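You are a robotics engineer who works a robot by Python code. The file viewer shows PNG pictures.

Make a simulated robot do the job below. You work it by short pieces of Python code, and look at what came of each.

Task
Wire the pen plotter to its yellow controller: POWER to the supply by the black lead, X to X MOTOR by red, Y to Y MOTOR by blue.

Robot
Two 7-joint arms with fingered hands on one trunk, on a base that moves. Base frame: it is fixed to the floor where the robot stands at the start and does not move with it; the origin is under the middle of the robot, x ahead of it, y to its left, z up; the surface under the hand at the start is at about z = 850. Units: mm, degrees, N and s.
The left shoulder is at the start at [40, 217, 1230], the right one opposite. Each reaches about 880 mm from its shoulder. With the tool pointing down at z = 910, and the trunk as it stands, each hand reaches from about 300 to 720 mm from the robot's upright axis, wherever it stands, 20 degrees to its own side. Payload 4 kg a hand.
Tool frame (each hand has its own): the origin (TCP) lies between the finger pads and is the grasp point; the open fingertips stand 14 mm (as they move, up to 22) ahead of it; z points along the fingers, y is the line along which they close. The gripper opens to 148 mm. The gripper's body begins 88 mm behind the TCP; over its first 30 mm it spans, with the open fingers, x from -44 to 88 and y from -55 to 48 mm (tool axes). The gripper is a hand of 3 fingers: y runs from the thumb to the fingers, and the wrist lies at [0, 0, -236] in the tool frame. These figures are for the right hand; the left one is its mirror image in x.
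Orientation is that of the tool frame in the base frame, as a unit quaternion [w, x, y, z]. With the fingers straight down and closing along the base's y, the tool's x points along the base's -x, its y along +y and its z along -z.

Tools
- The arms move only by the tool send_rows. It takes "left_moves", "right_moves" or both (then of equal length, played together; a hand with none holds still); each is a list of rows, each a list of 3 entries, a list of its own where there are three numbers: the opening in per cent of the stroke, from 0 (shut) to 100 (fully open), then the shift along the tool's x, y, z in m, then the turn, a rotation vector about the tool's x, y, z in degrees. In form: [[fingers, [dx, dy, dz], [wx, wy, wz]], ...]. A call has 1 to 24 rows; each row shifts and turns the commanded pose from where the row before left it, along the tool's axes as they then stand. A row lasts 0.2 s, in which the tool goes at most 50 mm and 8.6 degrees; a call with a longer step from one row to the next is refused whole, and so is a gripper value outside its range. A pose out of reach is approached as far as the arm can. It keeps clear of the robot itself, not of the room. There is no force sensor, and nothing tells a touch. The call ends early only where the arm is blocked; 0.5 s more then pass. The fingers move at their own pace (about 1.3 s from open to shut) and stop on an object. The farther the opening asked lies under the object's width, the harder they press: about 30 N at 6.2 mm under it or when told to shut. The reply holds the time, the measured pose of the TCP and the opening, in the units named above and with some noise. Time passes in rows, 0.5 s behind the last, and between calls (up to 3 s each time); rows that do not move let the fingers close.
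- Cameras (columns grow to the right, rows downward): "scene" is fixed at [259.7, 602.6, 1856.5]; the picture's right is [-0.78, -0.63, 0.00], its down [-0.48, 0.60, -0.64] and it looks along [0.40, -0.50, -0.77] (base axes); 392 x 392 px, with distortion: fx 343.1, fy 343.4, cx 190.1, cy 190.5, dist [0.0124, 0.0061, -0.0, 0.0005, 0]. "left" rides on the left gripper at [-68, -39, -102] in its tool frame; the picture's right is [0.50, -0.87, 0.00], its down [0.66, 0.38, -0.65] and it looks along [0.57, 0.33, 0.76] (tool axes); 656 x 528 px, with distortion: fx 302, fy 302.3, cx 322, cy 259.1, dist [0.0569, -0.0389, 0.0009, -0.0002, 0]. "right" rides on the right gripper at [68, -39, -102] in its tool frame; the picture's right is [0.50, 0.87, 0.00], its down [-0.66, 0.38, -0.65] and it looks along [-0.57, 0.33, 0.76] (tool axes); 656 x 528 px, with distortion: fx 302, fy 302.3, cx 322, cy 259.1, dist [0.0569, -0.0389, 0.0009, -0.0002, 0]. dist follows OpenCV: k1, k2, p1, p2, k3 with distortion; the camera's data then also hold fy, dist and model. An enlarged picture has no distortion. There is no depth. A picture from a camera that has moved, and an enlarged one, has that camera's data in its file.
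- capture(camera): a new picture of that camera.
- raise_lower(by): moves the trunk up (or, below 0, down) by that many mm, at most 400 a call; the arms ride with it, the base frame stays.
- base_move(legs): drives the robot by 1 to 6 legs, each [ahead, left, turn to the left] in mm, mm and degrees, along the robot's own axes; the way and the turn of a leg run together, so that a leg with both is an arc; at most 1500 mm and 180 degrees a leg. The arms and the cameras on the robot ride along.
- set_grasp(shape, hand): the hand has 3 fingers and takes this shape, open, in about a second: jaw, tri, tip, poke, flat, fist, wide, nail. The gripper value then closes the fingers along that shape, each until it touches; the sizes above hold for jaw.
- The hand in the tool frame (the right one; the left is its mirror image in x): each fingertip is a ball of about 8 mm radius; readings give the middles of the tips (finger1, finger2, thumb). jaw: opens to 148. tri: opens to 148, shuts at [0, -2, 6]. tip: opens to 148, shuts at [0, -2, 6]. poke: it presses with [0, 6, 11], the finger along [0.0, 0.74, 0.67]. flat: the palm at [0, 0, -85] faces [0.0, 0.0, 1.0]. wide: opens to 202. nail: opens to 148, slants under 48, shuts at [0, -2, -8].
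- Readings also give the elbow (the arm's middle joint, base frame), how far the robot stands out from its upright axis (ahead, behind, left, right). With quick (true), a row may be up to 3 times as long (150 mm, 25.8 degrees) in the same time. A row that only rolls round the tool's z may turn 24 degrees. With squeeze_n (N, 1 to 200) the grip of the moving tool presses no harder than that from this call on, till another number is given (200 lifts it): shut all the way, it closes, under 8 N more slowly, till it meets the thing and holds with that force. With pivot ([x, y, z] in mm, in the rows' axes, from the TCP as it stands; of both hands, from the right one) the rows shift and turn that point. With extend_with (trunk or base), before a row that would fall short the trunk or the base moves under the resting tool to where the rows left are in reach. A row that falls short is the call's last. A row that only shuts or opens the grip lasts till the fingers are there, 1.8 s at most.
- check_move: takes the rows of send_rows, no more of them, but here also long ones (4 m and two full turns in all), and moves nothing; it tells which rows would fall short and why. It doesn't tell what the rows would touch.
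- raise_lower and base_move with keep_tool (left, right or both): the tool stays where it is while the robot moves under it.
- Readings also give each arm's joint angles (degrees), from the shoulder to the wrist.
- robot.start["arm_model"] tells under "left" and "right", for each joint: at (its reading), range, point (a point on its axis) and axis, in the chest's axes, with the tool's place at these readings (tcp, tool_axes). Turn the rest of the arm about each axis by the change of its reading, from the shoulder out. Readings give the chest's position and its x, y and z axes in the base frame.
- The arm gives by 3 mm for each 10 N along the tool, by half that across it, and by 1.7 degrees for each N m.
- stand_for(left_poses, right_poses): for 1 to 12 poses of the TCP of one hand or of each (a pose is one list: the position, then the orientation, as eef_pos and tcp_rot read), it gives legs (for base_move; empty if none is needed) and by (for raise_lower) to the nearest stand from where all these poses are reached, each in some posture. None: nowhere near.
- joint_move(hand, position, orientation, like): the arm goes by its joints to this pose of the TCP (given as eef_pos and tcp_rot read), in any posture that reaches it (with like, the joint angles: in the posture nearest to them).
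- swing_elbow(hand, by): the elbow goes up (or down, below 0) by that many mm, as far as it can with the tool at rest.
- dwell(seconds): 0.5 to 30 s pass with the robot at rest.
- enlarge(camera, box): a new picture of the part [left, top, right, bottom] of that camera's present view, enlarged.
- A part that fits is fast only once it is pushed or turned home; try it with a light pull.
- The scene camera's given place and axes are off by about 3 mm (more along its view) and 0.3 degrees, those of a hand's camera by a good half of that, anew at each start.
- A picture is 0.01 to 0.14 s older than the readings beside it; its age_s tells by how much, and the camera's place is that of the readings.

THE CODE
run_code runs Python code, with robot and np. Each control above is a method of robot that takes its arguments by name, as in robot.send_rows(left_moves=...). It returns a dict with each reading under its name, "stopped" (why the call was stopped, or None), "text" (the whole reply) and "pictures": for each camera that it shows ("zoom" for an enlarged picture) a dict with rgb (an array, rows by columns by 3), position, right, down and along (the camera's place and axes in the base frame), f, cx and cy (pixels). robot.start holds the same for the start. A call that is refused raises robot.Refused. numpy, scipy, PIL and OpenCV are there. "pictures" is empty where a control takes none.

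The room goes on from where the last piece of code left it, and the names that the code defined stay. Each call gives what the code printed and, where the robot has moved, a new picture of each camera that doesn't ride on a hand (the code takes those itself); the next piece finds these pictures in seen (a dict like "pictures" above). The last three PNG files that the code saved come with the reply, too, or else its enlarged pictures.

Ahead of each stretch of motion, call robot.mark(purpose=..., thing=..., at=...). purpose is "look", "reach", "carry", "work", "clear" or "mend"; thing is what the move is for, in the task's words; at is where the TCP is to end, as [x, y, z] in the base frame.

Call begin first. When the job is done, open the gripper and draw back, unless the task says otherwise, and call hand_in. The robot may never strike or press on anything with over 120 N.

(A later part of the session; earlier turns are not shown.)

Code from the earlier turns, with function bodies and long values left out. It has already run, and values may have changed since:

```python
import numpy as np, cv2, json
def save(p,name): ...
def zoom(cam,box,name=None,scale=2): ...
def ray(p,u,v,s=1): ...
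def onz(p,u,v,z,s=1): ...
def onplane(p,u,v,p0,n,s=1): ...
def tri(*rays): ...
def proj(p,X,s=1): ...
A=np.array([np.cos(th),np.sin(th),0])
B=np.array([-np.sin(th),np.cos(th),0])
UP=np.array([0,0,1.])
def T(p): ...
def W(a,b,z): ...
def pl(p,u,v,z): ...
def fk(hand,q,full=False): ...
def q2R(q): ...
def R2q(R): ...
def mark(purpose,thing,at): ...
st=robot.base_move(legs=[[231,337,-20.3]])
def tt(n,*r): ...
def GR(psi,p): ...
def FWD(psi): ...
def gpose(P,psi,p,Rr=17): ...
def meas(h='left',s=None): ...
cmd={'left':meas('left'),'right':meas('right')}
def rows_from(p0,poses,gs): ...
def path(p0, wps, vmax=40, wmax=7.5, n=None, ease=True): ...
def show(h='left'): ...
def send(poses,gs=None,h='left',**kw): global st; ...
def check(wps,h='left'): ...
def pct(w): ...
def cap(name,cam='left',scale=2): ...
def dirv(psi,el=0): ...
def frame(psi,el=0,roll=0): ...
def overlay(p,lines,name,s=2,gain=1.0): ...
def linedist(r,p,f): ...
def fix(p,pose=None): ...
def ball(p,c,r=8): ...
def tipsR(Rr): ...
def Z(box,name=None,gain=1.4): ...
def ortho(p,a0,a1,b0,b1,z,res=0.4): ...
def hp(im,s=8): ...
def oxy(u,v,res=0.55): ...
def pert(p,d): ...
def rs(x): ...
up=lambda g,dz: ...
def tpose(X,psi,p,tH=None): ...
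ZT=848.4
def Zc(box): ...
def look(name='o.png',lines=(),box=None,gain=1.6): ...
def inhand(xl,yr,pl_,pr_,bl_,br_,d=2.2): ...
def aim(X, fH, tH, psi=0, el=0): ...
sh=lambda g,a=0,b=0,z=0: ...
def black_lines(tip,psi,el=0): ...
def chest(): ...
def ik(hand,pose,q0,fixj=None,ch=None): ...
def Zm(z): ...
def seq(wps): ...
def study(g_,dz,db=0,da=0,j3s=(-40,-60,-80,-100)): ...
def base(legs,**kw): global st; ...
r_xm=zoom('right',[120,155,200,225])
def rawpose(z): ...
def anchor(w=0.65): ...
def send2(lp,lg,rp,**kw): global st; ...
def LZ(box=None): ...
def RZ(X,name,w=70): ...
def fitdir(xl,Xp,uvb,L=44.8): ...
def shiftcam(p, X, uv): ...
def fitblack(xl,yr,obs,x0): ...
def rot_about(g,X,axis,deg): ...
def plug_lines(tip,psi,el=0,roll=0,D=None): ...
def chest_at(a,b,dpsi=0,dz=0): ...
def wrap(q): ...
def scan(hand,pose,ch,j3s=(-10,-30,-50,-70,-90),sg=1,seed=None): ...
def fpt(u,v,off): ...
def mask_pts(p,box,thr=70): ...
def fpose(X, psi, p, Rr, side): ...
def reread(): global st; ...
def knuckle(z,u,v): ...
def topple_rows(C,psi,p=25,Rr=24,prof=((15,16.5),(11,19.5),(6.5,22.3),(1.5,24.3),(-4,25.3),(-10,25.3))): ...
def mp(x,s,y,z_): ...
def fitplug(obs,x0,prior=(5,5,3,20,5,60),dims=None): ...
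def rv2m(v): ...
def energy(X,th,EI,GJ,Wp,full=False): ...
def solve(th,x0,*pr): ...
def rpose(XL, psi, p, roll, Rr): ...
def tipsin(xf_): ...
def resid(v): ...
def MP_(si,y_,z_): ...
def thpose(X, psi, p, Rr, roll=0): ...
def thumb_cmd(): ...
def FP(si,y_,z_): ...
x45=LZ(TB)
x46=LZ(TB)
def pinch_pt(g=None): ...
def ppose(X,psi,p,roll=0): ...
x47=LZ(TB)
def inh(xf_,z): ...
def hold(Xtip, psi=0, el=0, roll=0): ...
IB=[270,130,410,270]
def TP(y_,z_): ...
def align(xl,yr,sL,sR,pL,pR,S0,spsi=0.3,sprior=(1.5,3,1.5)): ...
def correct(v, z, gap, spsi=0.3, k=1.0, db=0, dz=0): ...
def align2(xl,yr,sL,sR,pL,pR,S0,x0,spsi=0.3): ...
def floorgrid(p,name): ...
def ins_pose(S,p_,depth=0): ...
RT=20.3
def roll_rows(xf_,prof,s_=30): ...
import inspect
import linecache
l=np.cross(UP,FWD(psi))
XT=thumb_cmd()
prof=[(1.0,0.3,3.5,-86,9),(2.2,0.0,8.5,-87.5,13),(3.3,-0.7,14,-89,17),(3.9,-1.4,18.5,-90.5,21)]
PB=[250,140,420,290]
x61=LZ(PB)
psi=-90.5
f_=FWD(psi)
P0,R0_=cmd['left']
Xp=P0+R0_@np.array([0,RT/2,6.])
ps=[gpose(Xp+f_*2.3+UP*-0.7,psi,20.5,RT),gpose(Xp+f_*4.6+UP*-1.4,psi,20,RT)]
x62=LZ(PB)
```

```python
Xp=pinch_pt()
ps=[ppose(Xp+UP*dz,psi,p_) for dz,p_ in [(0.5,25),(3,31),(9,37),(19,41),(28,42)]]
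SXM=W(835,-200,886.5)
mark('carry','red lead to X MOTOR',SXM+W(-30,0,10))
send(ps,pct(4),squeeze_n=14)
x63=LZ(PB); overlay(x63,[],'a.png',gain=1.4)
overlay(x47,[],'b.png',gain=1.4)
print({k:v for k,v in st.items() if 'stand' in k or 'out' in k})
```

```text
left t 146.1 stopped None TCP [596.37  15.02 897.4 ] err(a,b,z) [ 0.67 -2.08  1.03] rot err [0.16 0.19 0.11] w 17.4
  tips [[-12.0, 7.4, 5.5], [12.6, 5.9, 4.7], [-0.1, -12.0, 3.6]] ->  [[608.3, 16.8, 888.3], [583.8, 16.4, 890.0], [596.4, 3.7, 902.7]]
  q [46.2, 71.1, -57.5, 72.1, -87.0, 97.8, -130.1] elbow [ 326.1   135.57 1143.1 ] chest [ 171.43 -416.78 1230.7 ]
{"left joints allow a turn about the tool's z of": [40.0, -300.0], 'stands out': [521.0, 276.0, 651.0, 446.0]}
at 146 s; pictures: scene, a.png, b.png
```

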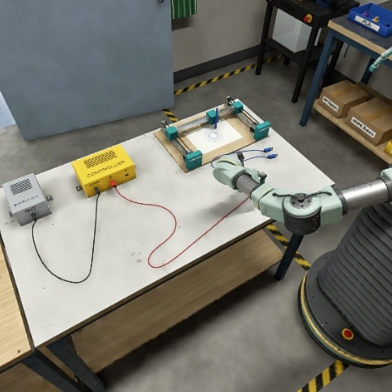

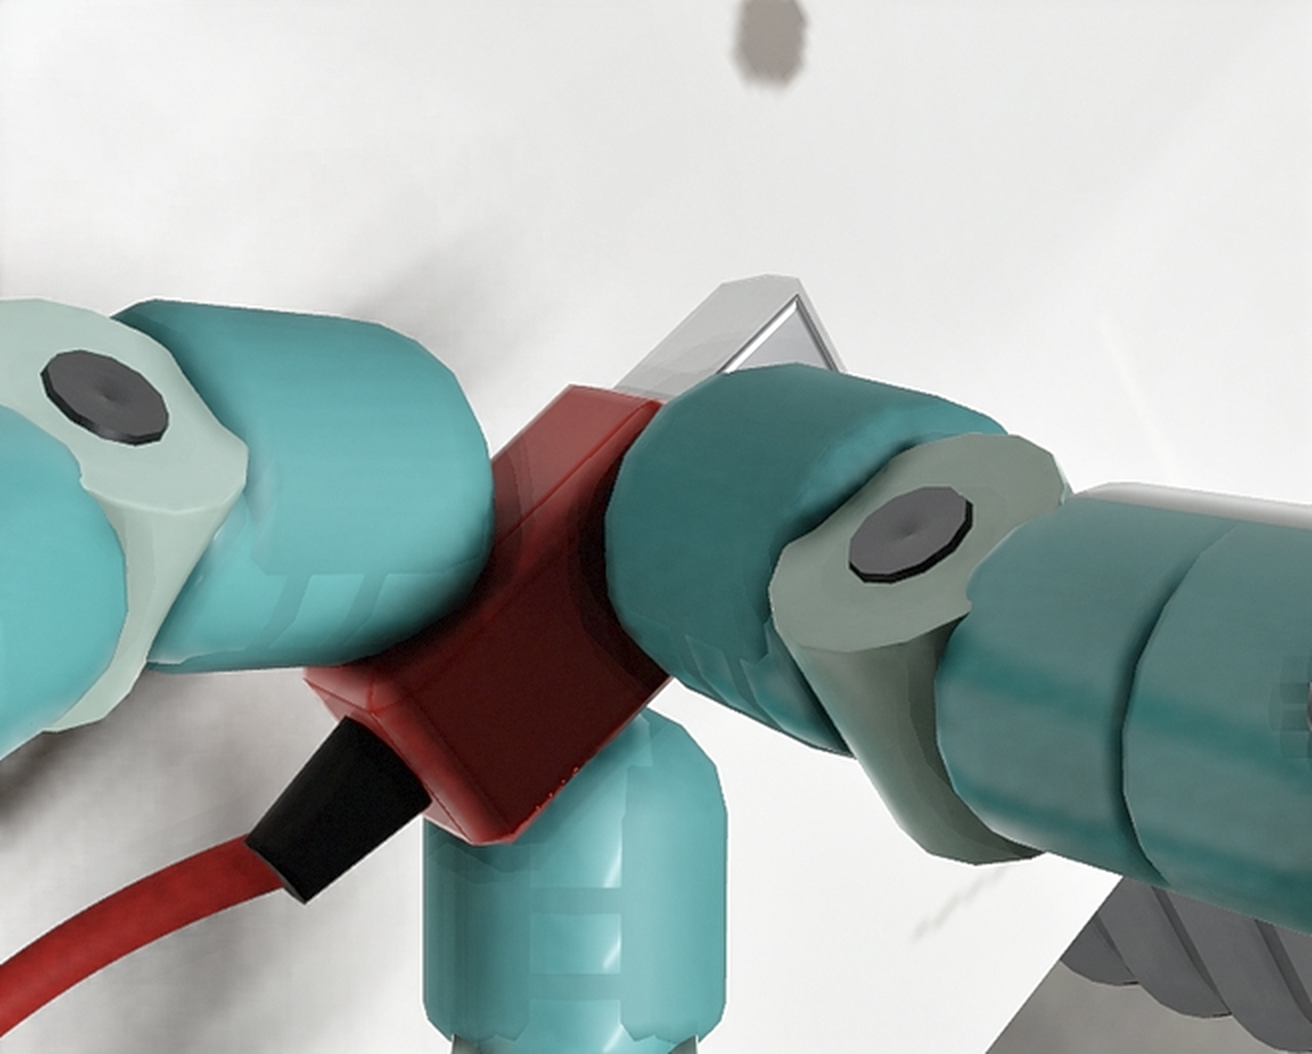

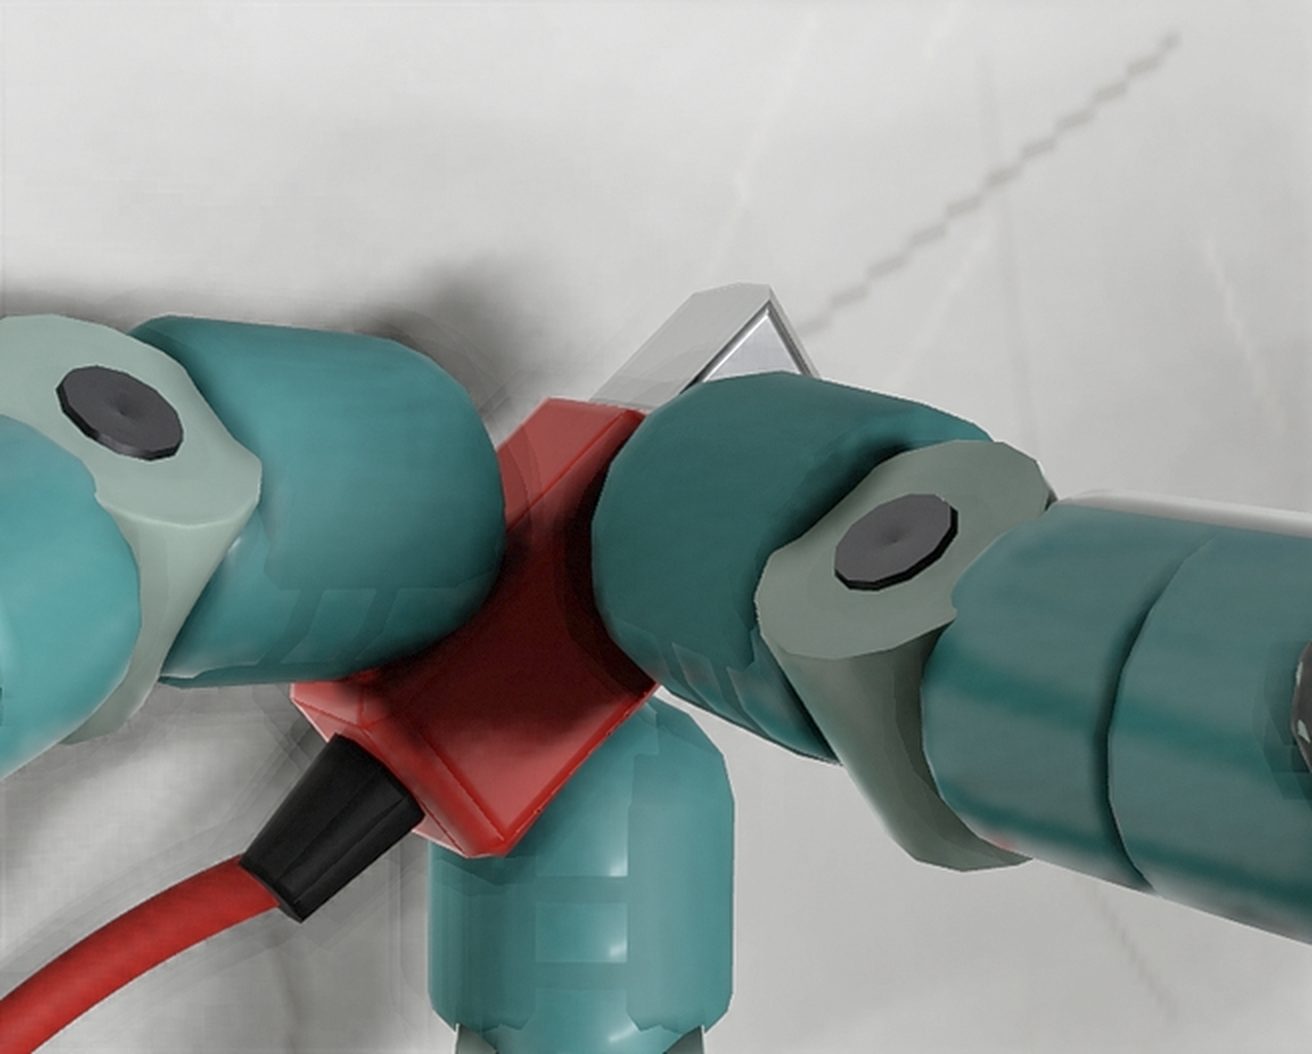

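```python
y63=RZ(W(596,5,888),'b.png',w=100)
ob=[(x63,(797,296),FP(0,1,1)),(x63,(722,281),FP(0,1,-1)),(x63,(275,874),FP(2,0,0)),(x63,(506,830),(38,-5.7,6.1)),(x63,(768,275),TP(1,-1)),(x63,(800,279),TP(1,1))]
P,R=x63['cmd']; t0=T(P+R@np.array([-0.2,-18,28.6]))
xf_=fitplug(ob,[*t0,-90.5,3,0],prior=(0.7,2,2,3,10,4))
tipsin(xf_); tH,MH=inh(xf_,x63)
overlay(x63,plug_lines(W(*xf_[:3]),*xf_[3:]),'a.png',gain=1.4)
for ca,cb in [(120,-620),(170,-660),(140,-640)]:
    print('base',ca,cb)
    for X,ps_ in [(W(620,-360,905),-70),(W(700,-360,910),-45),(W(775,-270,900),-15),(SXM+W(-18,0,0),0),(SXM+W(13,0,0),0)]:
        print(' ',T(X),ps_,'\n   ',scan('left',hold(X,ps_),chest_at(ca,cb),(-50,-70,-90)))
    g=hold(SXM+W(13,0,0),0); g=rot_about(g,pinch_pt(g),B,-12); print('  pitched back\n   ',scan('left',g,chest_at(ca,cb),(-50,-70,-90)))
```

```text
fit [596.  -17.8 890.2 -89.2   6.9   2.2] res px [-2.  7.  3.  5. -4.  4.  4. -6. -1. -7. -1. -3.]
L plug frame: back 34.4 left 12.9 up 1.8 | level: x 12.8 h 39.9 (axis h 37.7)
R plug frame: back 34.1 left -11.6 up 4.4 | level: x -11.8 h 41.6 (axis h 37.7)
T plug frame: back 19.8 left 1.3 up 15.0 | level: x 0.7 h 54.3 (axis h 39.4)
in hand: tip [  0.1 -19.7  27.4] f [-0.02 -0.82  0.57] l [-1.   -0.01 -0.05] rel pitch 35.0
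base 120 -620
  [ 620. -360.  905.] -70 
    [46, 61, -50, 96, -106, 81, -71] e[315, -95, 1109]
    [59, 65, -70, 96, -95, 71, -69] e[322, -86, 1147]
    [74, 66, -90, 96, -85, 62, -69] e[330, -84, 1181]
  [ 700. -360.  910.] -45 
    [48, 56, -50, 96, -120, 73, -37] e[339, -113, 1098]
    [61, 60, -70, 96, -110, 61, -32] e[345, -102, 1140]
    [75, 61, -90, 96, -101, 51, -29] e[354, -98, 1178]
  [ 775. -270.  900.] -15 
    [50, 54, -50, 87, -135, 70, -9] e[353, -124, 1094]
    [62, 57, -70, 87, -126, 59, -1] e[359, -112, 1136]
    [74, 59, -90, 87, -119, 49, 6] e[368, -108, 1173]
  [ 817.  -200.   886.5] 0 
    [53, 49, -50, 73, -141, 68, -2] e[374, -142, 1092]
    [63, 53, -70, 73, -130, 58, 7] e[380, -129, 1130]
    [74, 54, -90, 73, -121, 48, 14] e[388, -125, 1166]
  [ 848.  -200.   886.5] 0 
    [57, 44, -50, 63, -139, 67, -8] e[402, -166, 1094]
    [65, 48, -70, 63, -127, 57, 0] e[406, -153, 1129]
    [75, 49, -90, 63, -115, 48, 6] e[414, -149, 1163]
  pitched back
    [49, 49, -50, 73, -141, 50, 6] e[367, -144, 1078]
    [59, 53, -70, 73, -135, 41, 18] e[375, -131, 1116]
    [70, 54, -90, 73, -131, 32, 29] e[385, -127, 1150]
base 170 -660
  [ 620. -360.  905.] -70 
    [40, 72, -50, 102, -97, 75, -74] e[313, -105, 1140]
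    [56, 74, -70, 102, -90, 67, -73] e[320, -100, 1168]
    [71, 75, -90, 102, -83, 61, -74] e[327, -99, 1192]
  [ 700. -360.  910.] -45 
    [43, 67, -50, 103, -112, 67, -37] e[337, -117, 1124]
    [58, 70, -70, 103, -105, 57, -34] e[343, -111, 1159]
    [73, 71, -90, 103, -99, 49, -32] e[351, -109, 1188]
  [ 775. -270.  900.] -15 
    [45, 64, -50, 95, -129, 64, -7] e[352, -127, 1116]
    [58, 67, -70, 95, -123, 55, -1] e[359, -119, 1151]
    [73, 68, -90, 95, -117, 46, 4] e[367, -117, 1182]
  [ 817.  -200.   886.5] 0 
    [48, 59, -50, 82, -135, 64, 0] e[375, -142, 1106]
    [59, 63, -70, 82, -127, 54, 8] e[381, -133, 1142]
    [72, 64, -90, 82, -121, 46, 14] e[390, -130, 1174]
  [ 848.  -200.   886.5] 0 
    [51, 54, -50, 73, -135, 65, -5] e[403, -161, 1101]
    [62, 58, -70, 73, -125, 55, 2] e[408, -151, 1137]
    [73, 59, -90, 73, -116, 46, 8] e[416, -148, 1170]
  pitched back
    [44, 59, -50, 81, -136, 46, 9] e[368, -144, 1094]
    [56, 62, -70, 81, -133, 37, 20] e[377, -135, 1129]
    [68, 63, -90, 81, -131, 30, 30] e[388, -132, 1160]
base 140 -640
  [ 620. -360.  905.] -70 
    [44, 66, -50, 98, -102, 79, -72] e[313, -101, 1121]
    [58, 69, -70, 98, -93, 69, -71] e[320, -94, 1156]
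    [73, 70, -90, 98, -84, 62, -71] e[328, -92, 1185]
  [ 700. -360.  910.] -45 
    [46, 61, -50, 99, -116, 71, -38] e[337, -117, 1108]
    [60, 64, -70, 99, -108, 60, -33] e[343, -107, 1148]
    [74, 65, -90, 99, -100, 50, -31] e[352, -105, 1182]
  [ 775. -270.  900.] -15 
    [48, 58, -50, 90, -132, 67, -9] e[352, -127, 1103]
    [60, 62, -70, 90, -124, 57, -1] e[358, -117, 1142]
    [74, 63, -90, 90, -118, 48, 5] e[367, -114, 1177]
  [ 817.  -200.   886.5] 0 
    [51, 54, -50, 76, -138, 66, -2] e[374, -144, 1097]
    [62, 57, -70, 76, -129, 56, 7] e[380, -133, 1135]
    [73, 58, -90, 76, -120, 47, 13] e[388, -129, 1169]
  [ 848.  -200.   886.5] 0 
    [55, 48, -50, 67, -137, 66, -7] e[402, -166, 1097]
    [64, 52, -70, 67, -126, 56, 0] e[407, -154, 1132]
    [74, 53, -90, 67, -115, 47, 6] e[414, -151, 1165]
  pitched back
    [47, 53, -50, 76, -139, 48, 7] e[367, -146, 1084]
    [58, 57, -70, 76, -133, 39, 18] e[375, -135, 1121]
    [70, 58, -90, 76, -130, 31, 29] e[386, -131, 1154]
at 146 s; pictures: b.png, a.png
```

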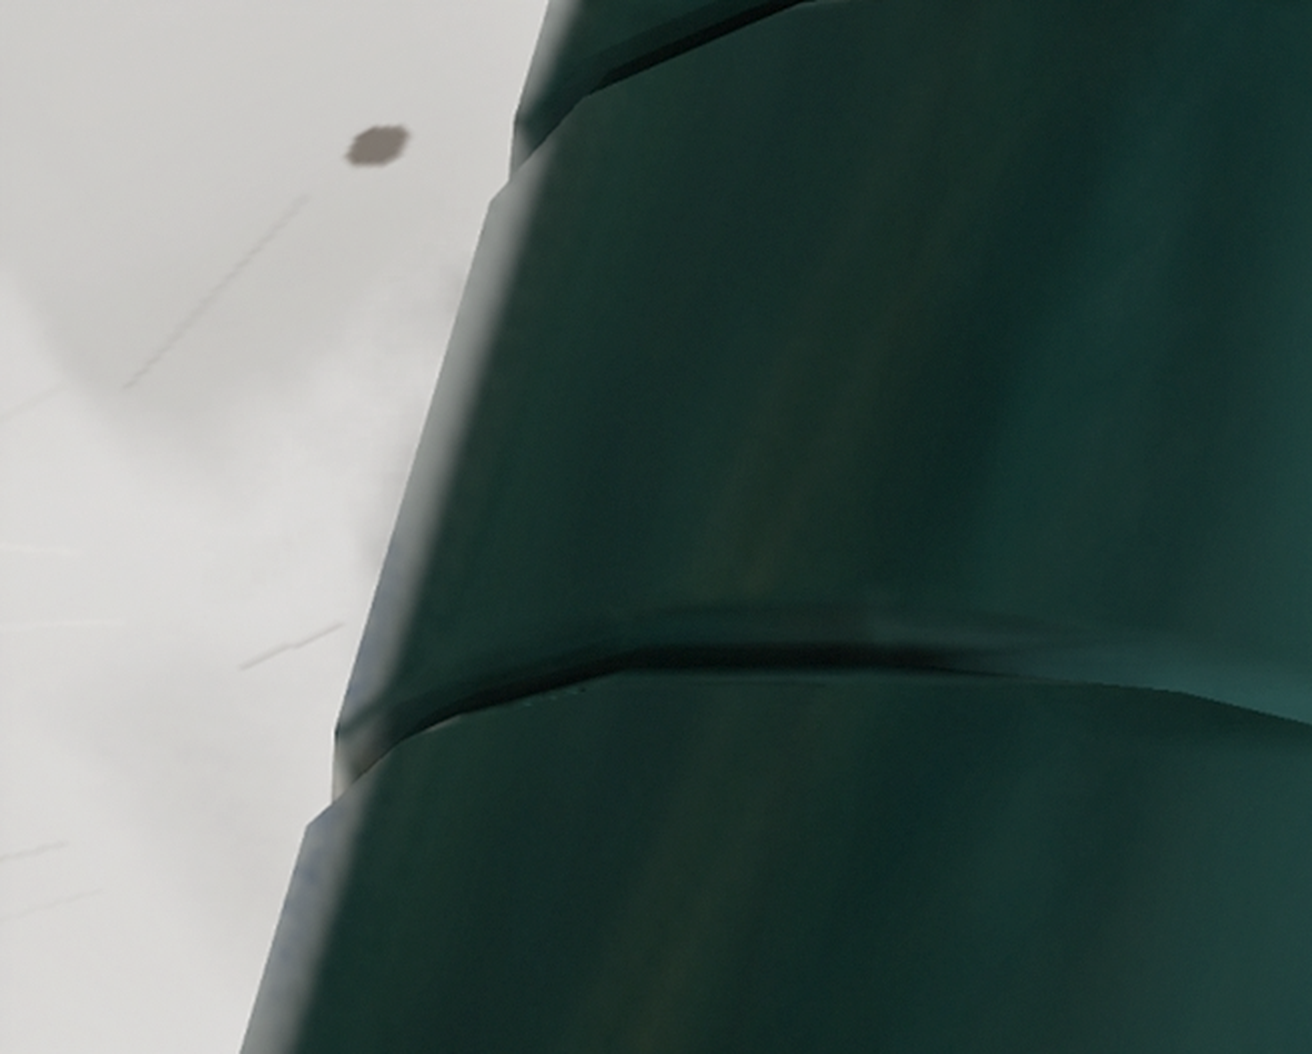

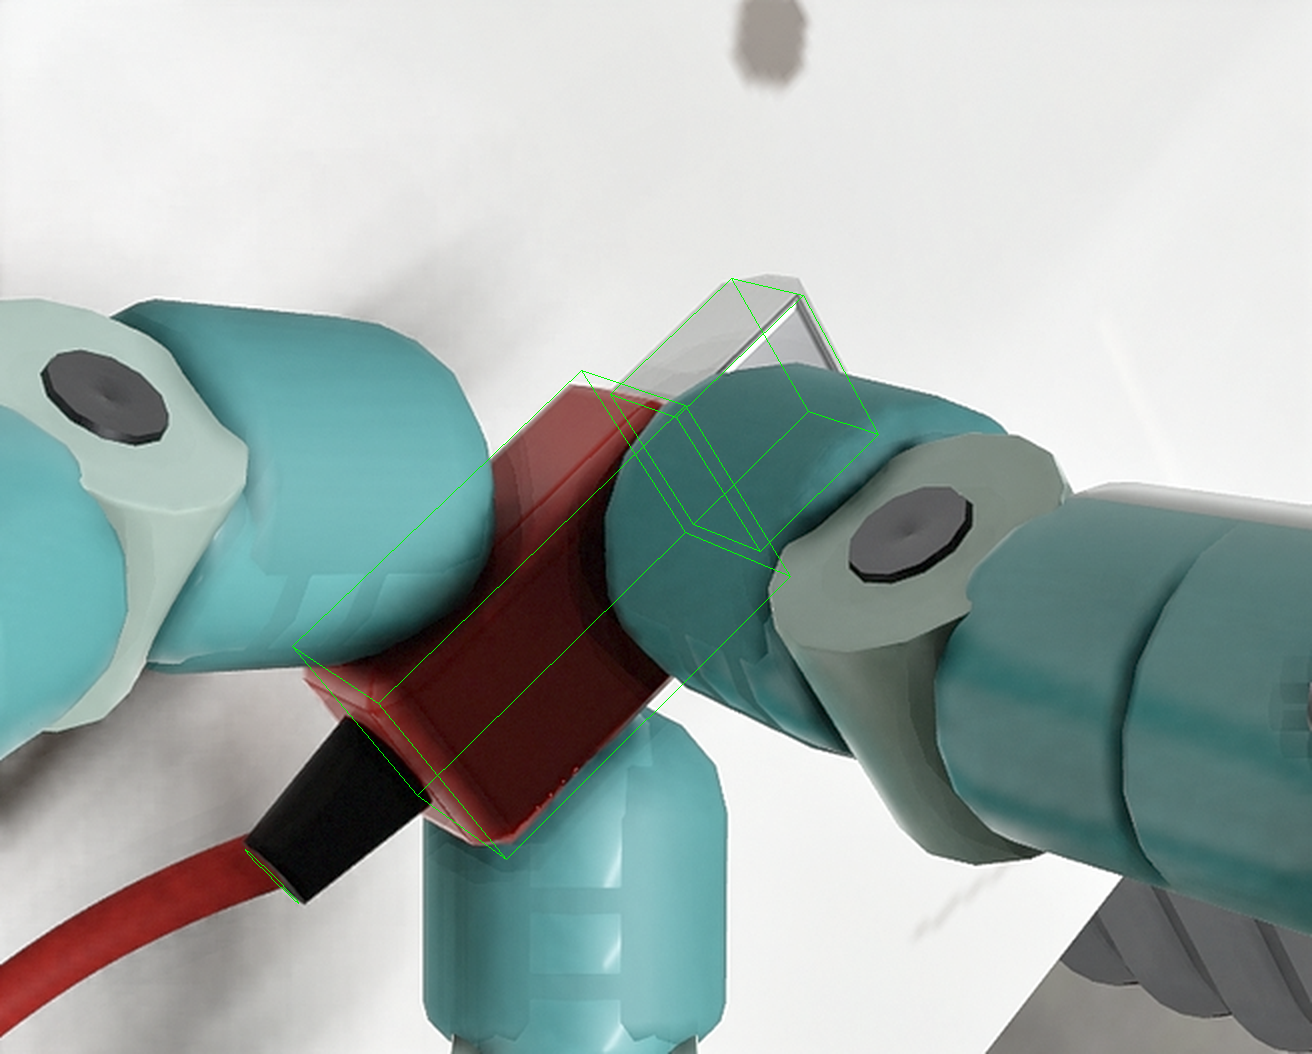

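```python
yr=robot.capture(camera='right')['pictures']['right']
overlay(yr,[np.array([SXM+W(0,200,0)]),np.array([SXM+W(-40,200,0)]),np.array([SXM])],'a.png')
for ca,cb in [(165,-600),(165,-630)]:
    print('base',ca,cb)
    for X,ps_ in [(W(620,-360,905),-70),(W(700,-360,910),-45),(W(775,-270,900),-15),(SXM+W(-18,0,0),0)]:
        print(' ',T(X),ps_,'\n   ',scan('left',hold(X,ps_),chest_at(ca,cb),(-50,-70)))
    g=hold(SXM+W(13,0,0),0); g=rot_about(g,pinch_pt(g),B,-12); print('  pitched back\n   ',scan('left',g,chest_at(ca,cb),(-50,-70)))
    g=sh(g,-42,0,46); print('  clear\n   ',scan('left',g,chest_at(ca,cb),(-50,-70)))
zx=RZ(SXM,'b.png',w=70)
```

```text
base 165 -600
  [ 620. -360.  905.] -70 
    [42, 66, -50, 108, -106, 75, -61] e[332, -60, 1117]
    [56, 69, -70, 108, -98, 65, -59] e[340, -53, 1153]
  [ 700. -360.  910.] -45 
    [44, 60, -50, 108, -123, 71, -27] e[359, -78, 1101]
    [58, 64, -70, 108, -116, 60, -21] e[367, -68, 1143]
  [ 775. -270.  900.] -15 
    [45, 58, -50, 100, -140, 70, 1] e[369, -86, 1096]
    [59, 62, -70, 100, -134, 60, 10] e[378, -75, 1138]
  [ 817.  -200.   886.5] 0 
    [47, 55, -50, 88, -145, 70, 8] e[386, -98, 1092]
    [59, 59, -70, 88, -138, 60, 18] e[393, -86, 1132]
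  pitched back
    [44, 55, -50, 87, -150, 53, 18] e[378, -100, 1078]
    [56, 58, -70, 87, -147, 45, 31] e[388, -88, 1118]
  clear
    [44, 63, -50, 101, -151, 59, 24] e[347, -69, 1110]
    [58, 67, -70, 101, -149, 51, 35] e[355, -61, 1148]
base 165 -630
  [ 620. -360.  905.] -70 
    [41, 69, -50, 105, -102, 75, -68] e[321, -82, 1128]
    [56, 72, -70, 105, -94, 66, -66] e[328, -76, 1160]
  [ 700. -360.  910.] -45 
    [44, 64, -50, 106, -118, 69, -32] e[346, -98, 1112]
    [58, 67, -70, 106, -111, 58, -27] e[354, -89, 1150]
  [ 775. -270.  900.] -15 
    [45, 61, -50, 97, -134, 67, -3] e[359, -106, 1106]
    [59, 64, -70, 97, -128, 57, 4] e[367, -97, 1144]
  [ 817.  -200.   886.5] 0 
    [48, 57, -50, 85, -140, 67, 4] e[379, -120, 1099]
    [60, 61, -70, 85, -133, 57, 13] e[386, -110, 1137]
  pitched back
    [44, 57, -50, 84, -143, 49, 14] e[372, -122, 1086]
    [56, 60, -70, 84, -140, 41, 26] e[381, -112, 1123]
  clear
    [44, 65, -50, 98, -145, 54, 20] e[338, -92, 1119]
    [57, 69, -70, 98, -143, 47, 30] e[345, -85, 1154]
at 146 s; pictures: a.png, b.png
```

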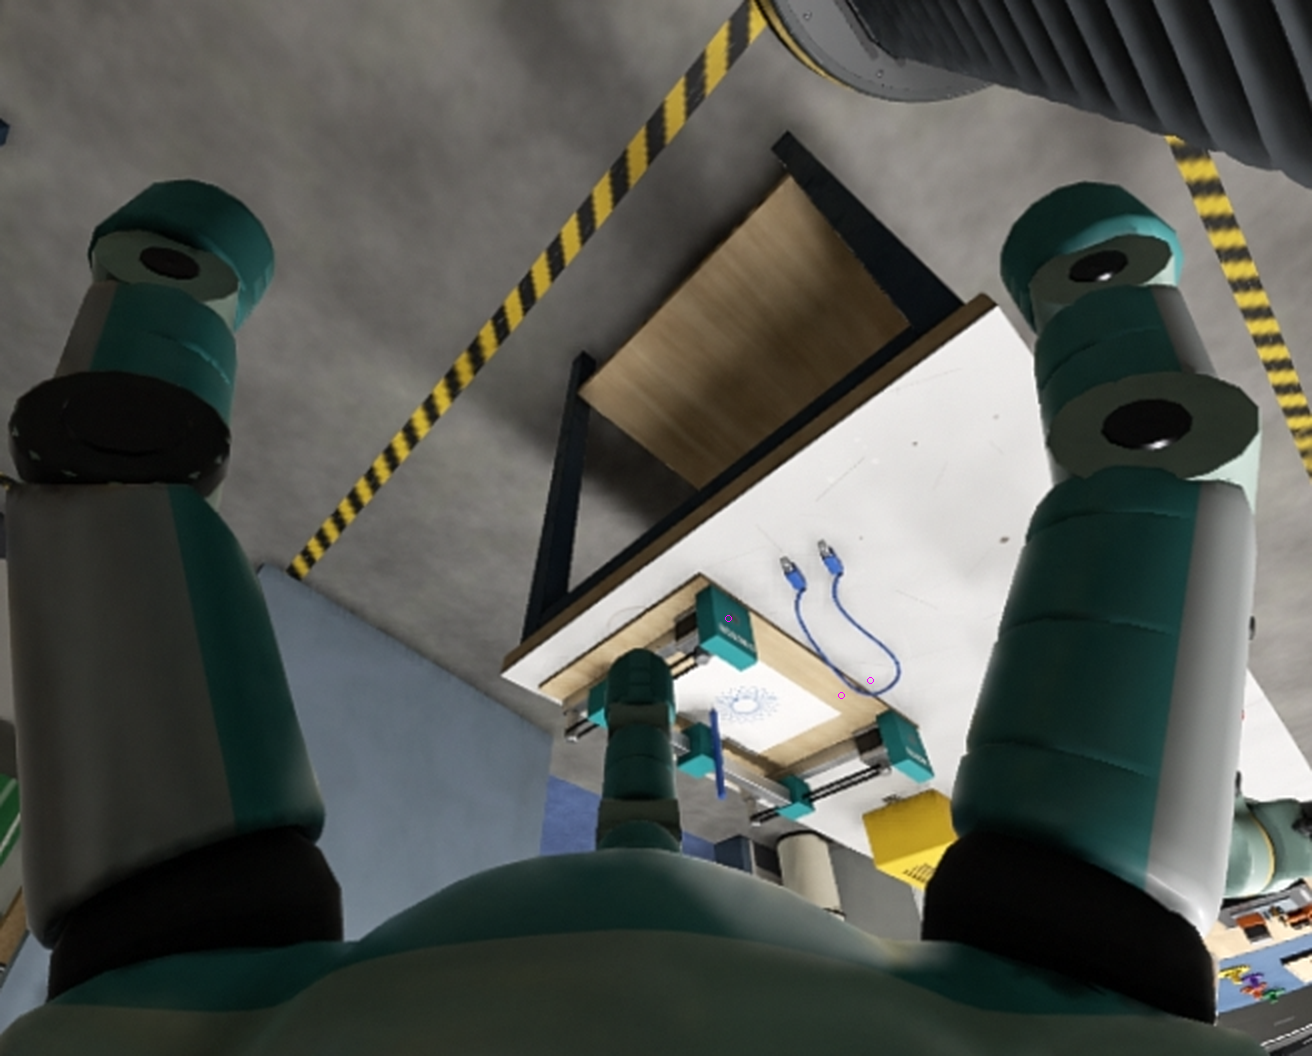

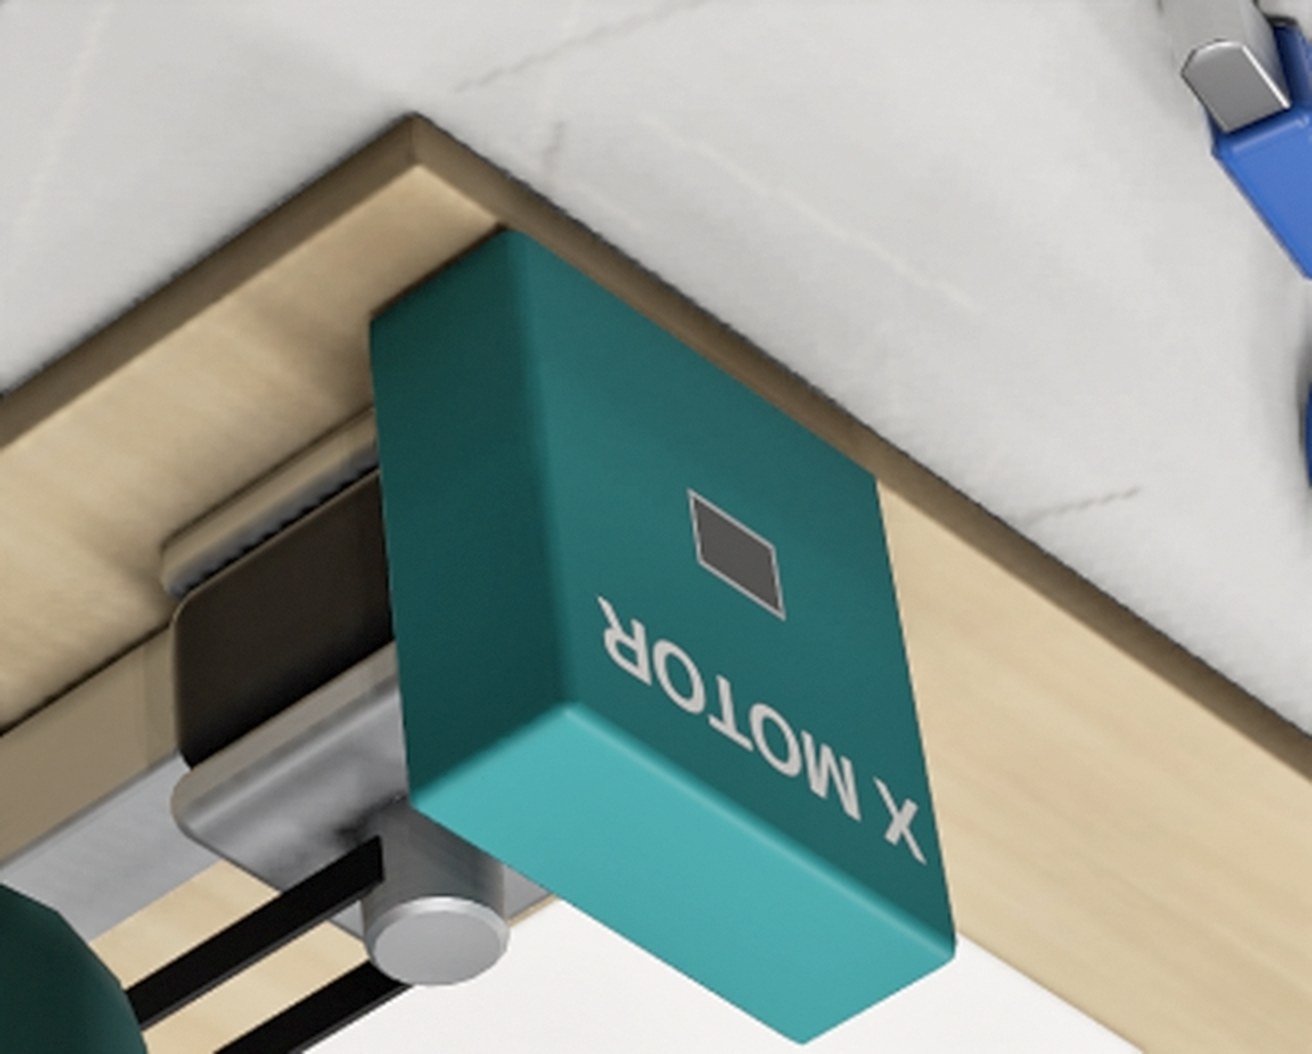

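```python
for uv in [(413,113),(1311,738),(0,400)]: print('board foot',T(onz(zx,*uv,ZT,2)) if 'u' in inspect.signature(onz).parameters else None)
zs=zoom('scene',[240,110,290,160]); overlay(zs,[np.array([SXM])],'a.png',gain=1.2)
```

```text
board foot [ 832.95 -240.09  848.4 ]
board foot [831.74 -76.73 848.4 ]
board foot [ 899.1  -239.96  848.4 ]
at 146 s; pictures: a.png
```

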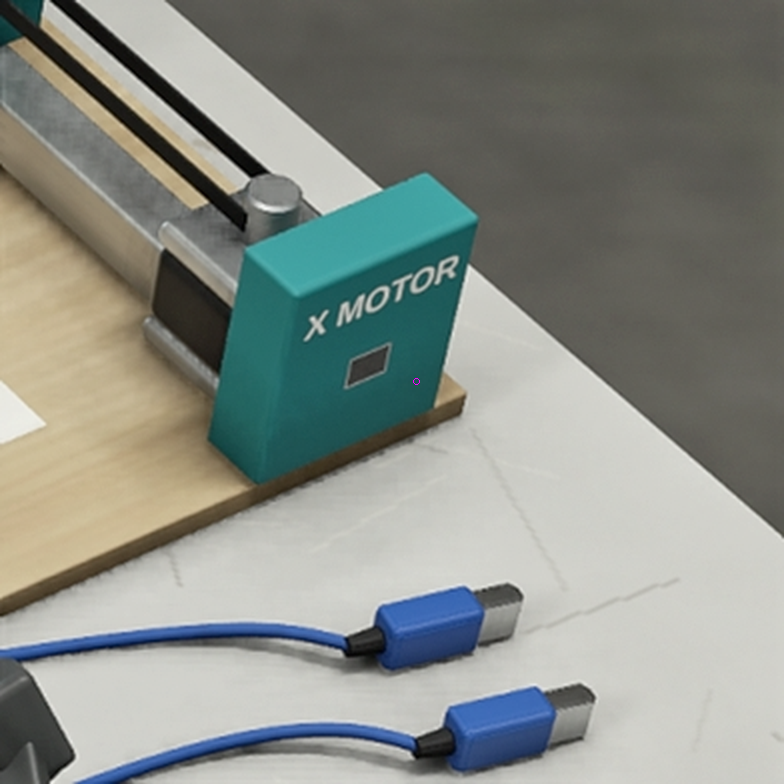

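```python
print(T(onplane(zx,737,554,W(833,0,0),A,2)))
for uv in [(688,488),(776,543),(785,619),(699,561)]: print(T(onplane(zx,*uv,W(833,0,0),A,2)))
print('scene',T(onplane(zs,367,366,W(833,0,0),A,2)), 'foot',T(onz(zs,464,412,ZT,2)),T(onz(zs,0,615,ZT,2)))
tt('xm',ray(zx,737,554,2),ray(zs,367,366,2)); tt('xm2',ray(zx,737,554,2),ray(r_xm,333,218,1))
```

```text
[ 833.   -191.    883.64]
[ 833.   -198.39  878.44]
[ 833.   -183.21  877.58]
[ 833.   -183.79  888.78]
[ 833.   -198.3   888.82]
scene [ 833.   -177.77  903.11] foot [ 849.46 -236.71  848.4 ] [848.77 -75.57 848.4 ]
xm [ 838.85 -189.43  886.3 ] [6.33, 6.33]
xm2 [ 827.97 -197.3   889.52] [0.72, 0.72]
at 146 s; pictures: none, as the robot has not moved
```

```python
SXM=W(832,-193,886)
mark('carry','red lead to X MOTOR',cmd['left'][0]+W(0,-210,0))
base([[0,-210,-0.1]])
x64=LZ(PB); overlay(x64,[],'a.png',gain=1.4)
sc=cap('b.png','scene',scale=3)
```

```text
stopped None base [ 166.82 -624.41    0.  ] -20.6
left t 148.7 stopped None TCP [ 594.1  -191.74  897.1 ] err(a,b,z) [0. 0. 0.] rot err [0. 0. 0.] w 17.5
  tips [[-12.0, 7.4, 5.5], [12.6, 5.9, 4.7], [0.4, -10.9, 3.5]] ->  [[606.1, -190.0, 888.0], [581.5, -190.4, 889.7], [593.6, -202.2, 901.8]]
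  q [46.1, 71.2, -57.5, 72.2, -87.0, 97.8, -130.0] elbow [ 324.93  -72.16 1144.6 ] chest [ 171.08 -623.26 1230.6 ]
at 149 s; pictures: scene, a.png, b.png
```

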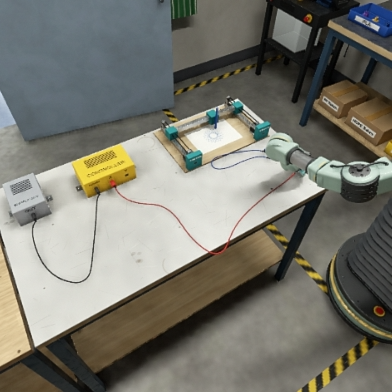

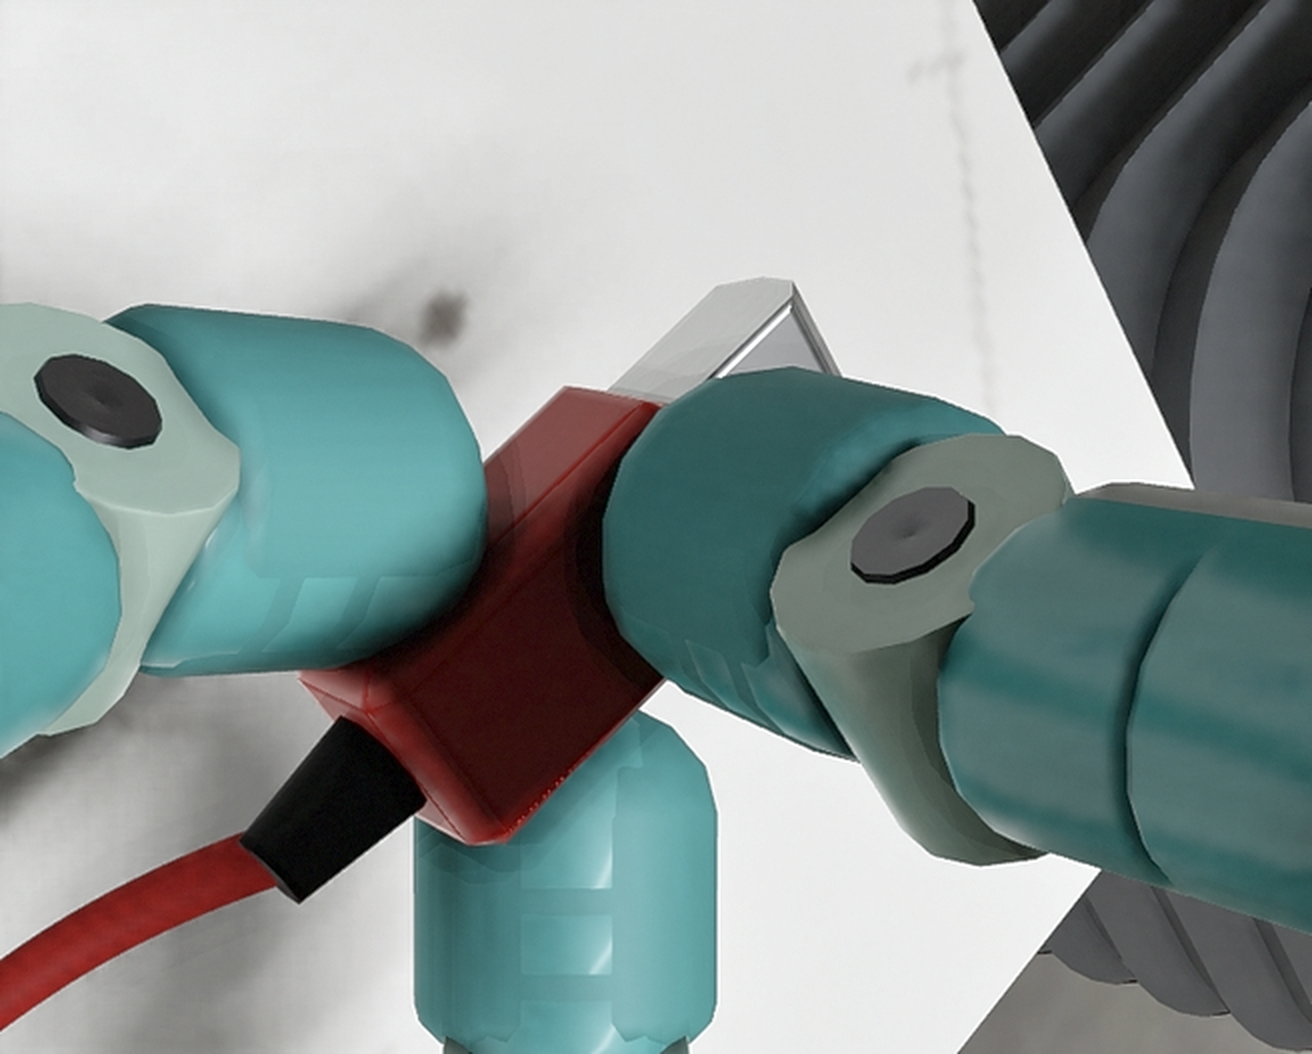

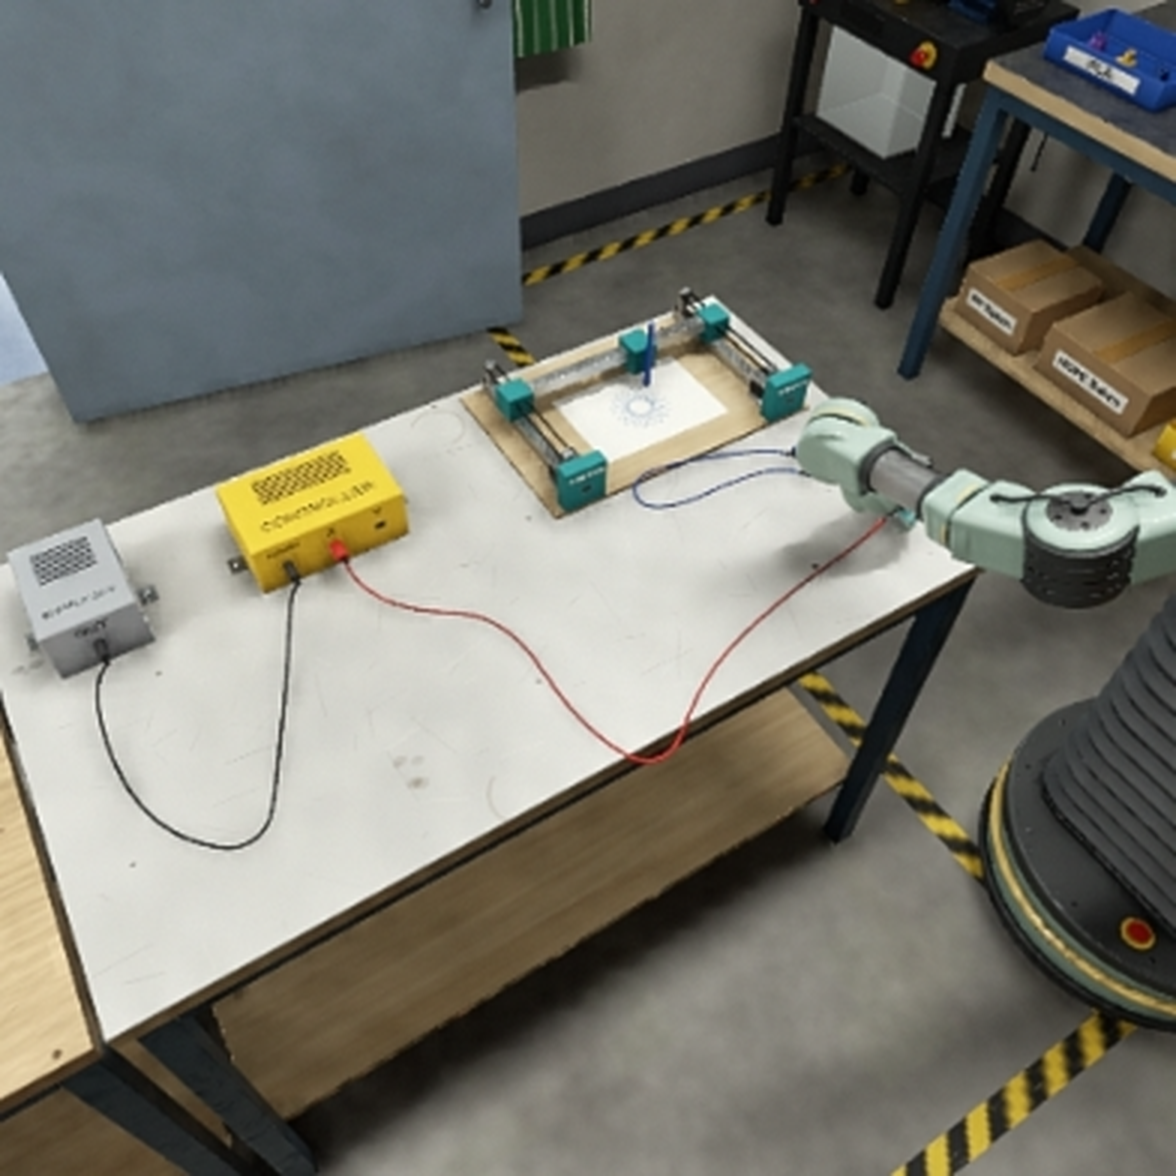

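```python
pts=[(347,563,885),(365,588,865),(400,606,852),(470,616,852),(505,630,852),(545,675,852),(590,728,852),(625,755,852),(650,763,850),(675,750,852),(692,705,852),(720,660,852),(770,610,858),(830,562,875),(887,518,886)]
Q=np.array([T(onz(sc,u,v,z,3)) for u,v,z in pts]); print(Q.round()); print(np.linalg.norm(np.diff(Q,axis=0),axis=1).sum())
zx2=RZ(SXM,'b.png',w=70)
```

```text
[[ 889.  471.  885.]
 [ 857.  464.  865.]
 [ 819.  436.  852.]
 [ 761.  368.  852.]
 [ 720.  341.  852.]
 [ 638.  332.  852.]
 [ 550.  324.  852.]
 [ 500.  309.  852.]
 [ 479.  290.  850.]
 [ 477.  258.  852.]
 [ 516.  208.  852.]
 [ 551.  143.  852.]
 [ 577.   49.  858.]
 [ 590.  -52.  875.]
 [ 604. -155.  886.]]
952.1052383971422
at 149 s; pictures: b.png
```

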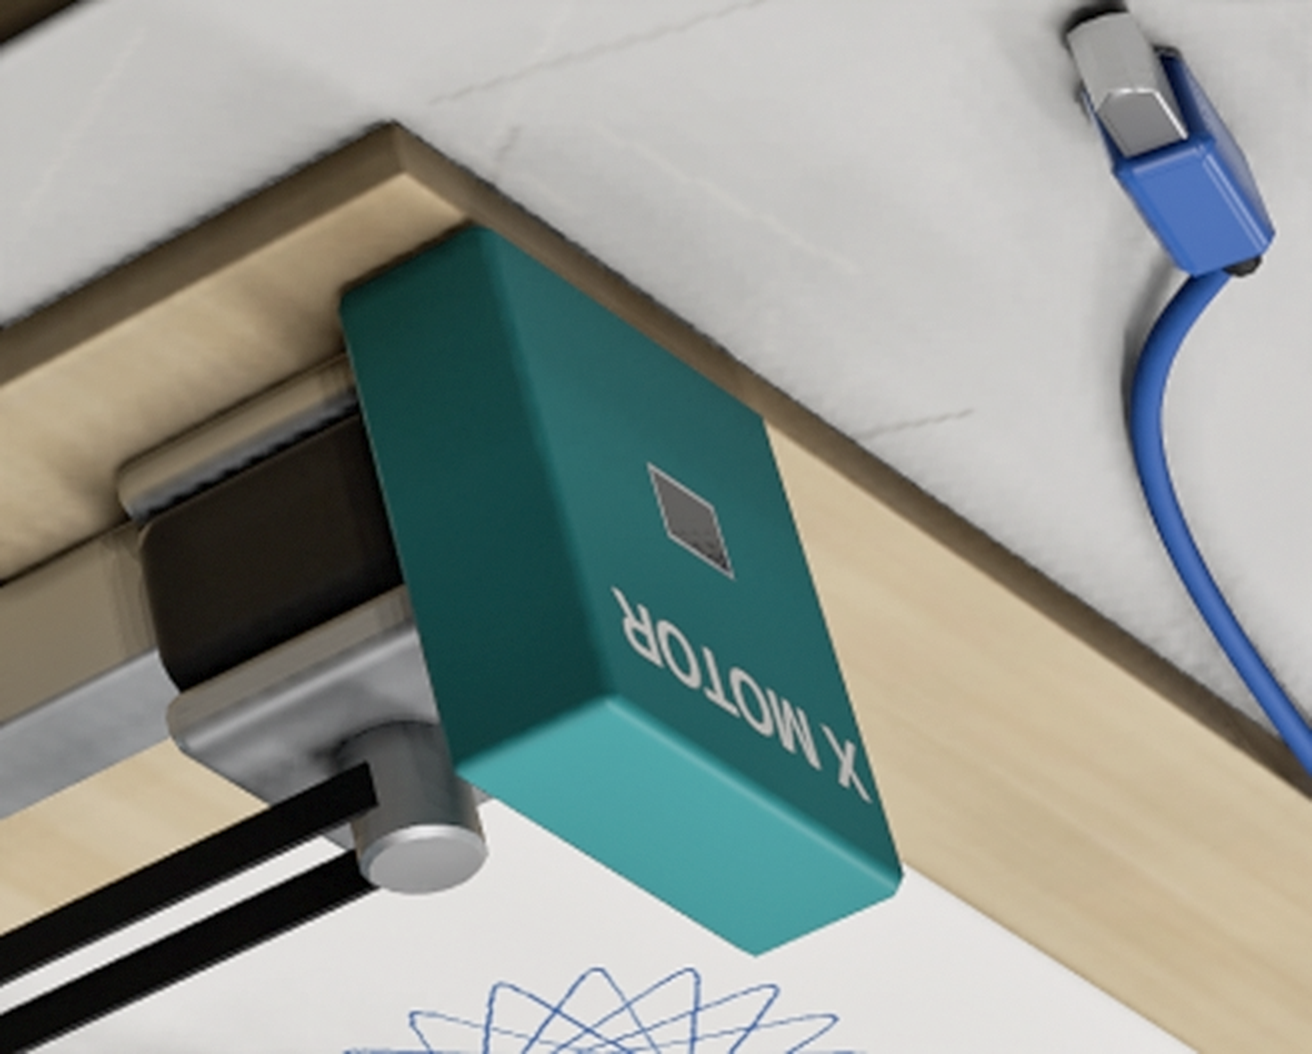

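```python
tt('xm',ray(zx,737,554,2),ray(zx2,691,520,2),ray(r_xm,333,218,1))
print(T(onplane(zx2,691,520,W(832,0,0),A,2)),T(onz(zx2,393,121,ZT,2)))
wps=[hold(W(620,-300,898),-78),hold(W(680,-345,906),-52),hold(W(750,-295,903),-24),hold(W(790,-215,891),-4),hold(SXM+W(-26,0,0),0)]
ps=path(cmd['left'],wps,vmax=34,wmax=6); print(len(ps))
r=check(ps)
```

```text
xm [ 827.97 -197.32  888.95] [1.1, 0.71, 0.4]
[ 832.   -188.04  882.13] [ 830.69 -241.09  848.4 ]
18
every row is in reach
left fingertips at the last pose, as now bent (base frame): [[661.0, -437.0, 890.0], [651.0, -461.0, 891.0], [670.0, -454.0, 903.0]]
at 149 s; pictures: scene
```

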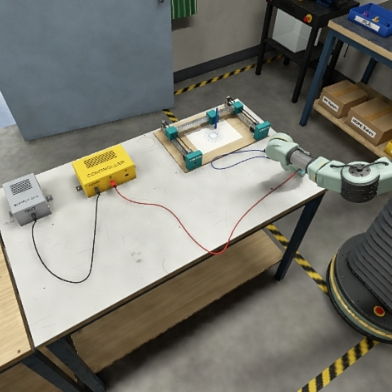

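```python
SXM=W(828.5,-197,888.5)
wps=[hold(W(620,-300,898),-78),hold(W(680,-345,906),-52),hold(W(748,-295,903),-24),hold(W(790,-217,892),-4),hold(SXM+W(-20,0,0),0)]
ps=path(cmd['left'],wps,vmax=34,wmax=6)
mark('carry','red lead to X MOTOR',ps[-1][0])
send(ps)
x65=LZ(IB); overlay(x65,[],'a.png',gain=1.4)
y65=RZ(SXM+W(-22,0,0),'b.png',w=55)
```

```text
left t 153.0 stopped None TCP [ 778.11 -195.96  901.6 ] err(a,b,z) [ 1.41 -0.23  2.  ] rot err [-0.05 -0.2  -0.12] w 16.8
  tips [[-12.0, 7.4, 5.5], [12.6, 5.9, 4.7], [0.4, -10.9, 3.5]] ->  [[775.5, -184.3, 892.3], [775.7, -208.8, 894.9], [789.0, -196.5, 905.0]]
  q [45.7, 59.8, -48.7, 89.7, -141.1, 67.1, 6.8] elbow [ 370.18 -106.33 1100.5 ] chest [ 172.33 -623.75 1231.  ]
at 153 s; pictures: scene, a.png, b.png
```

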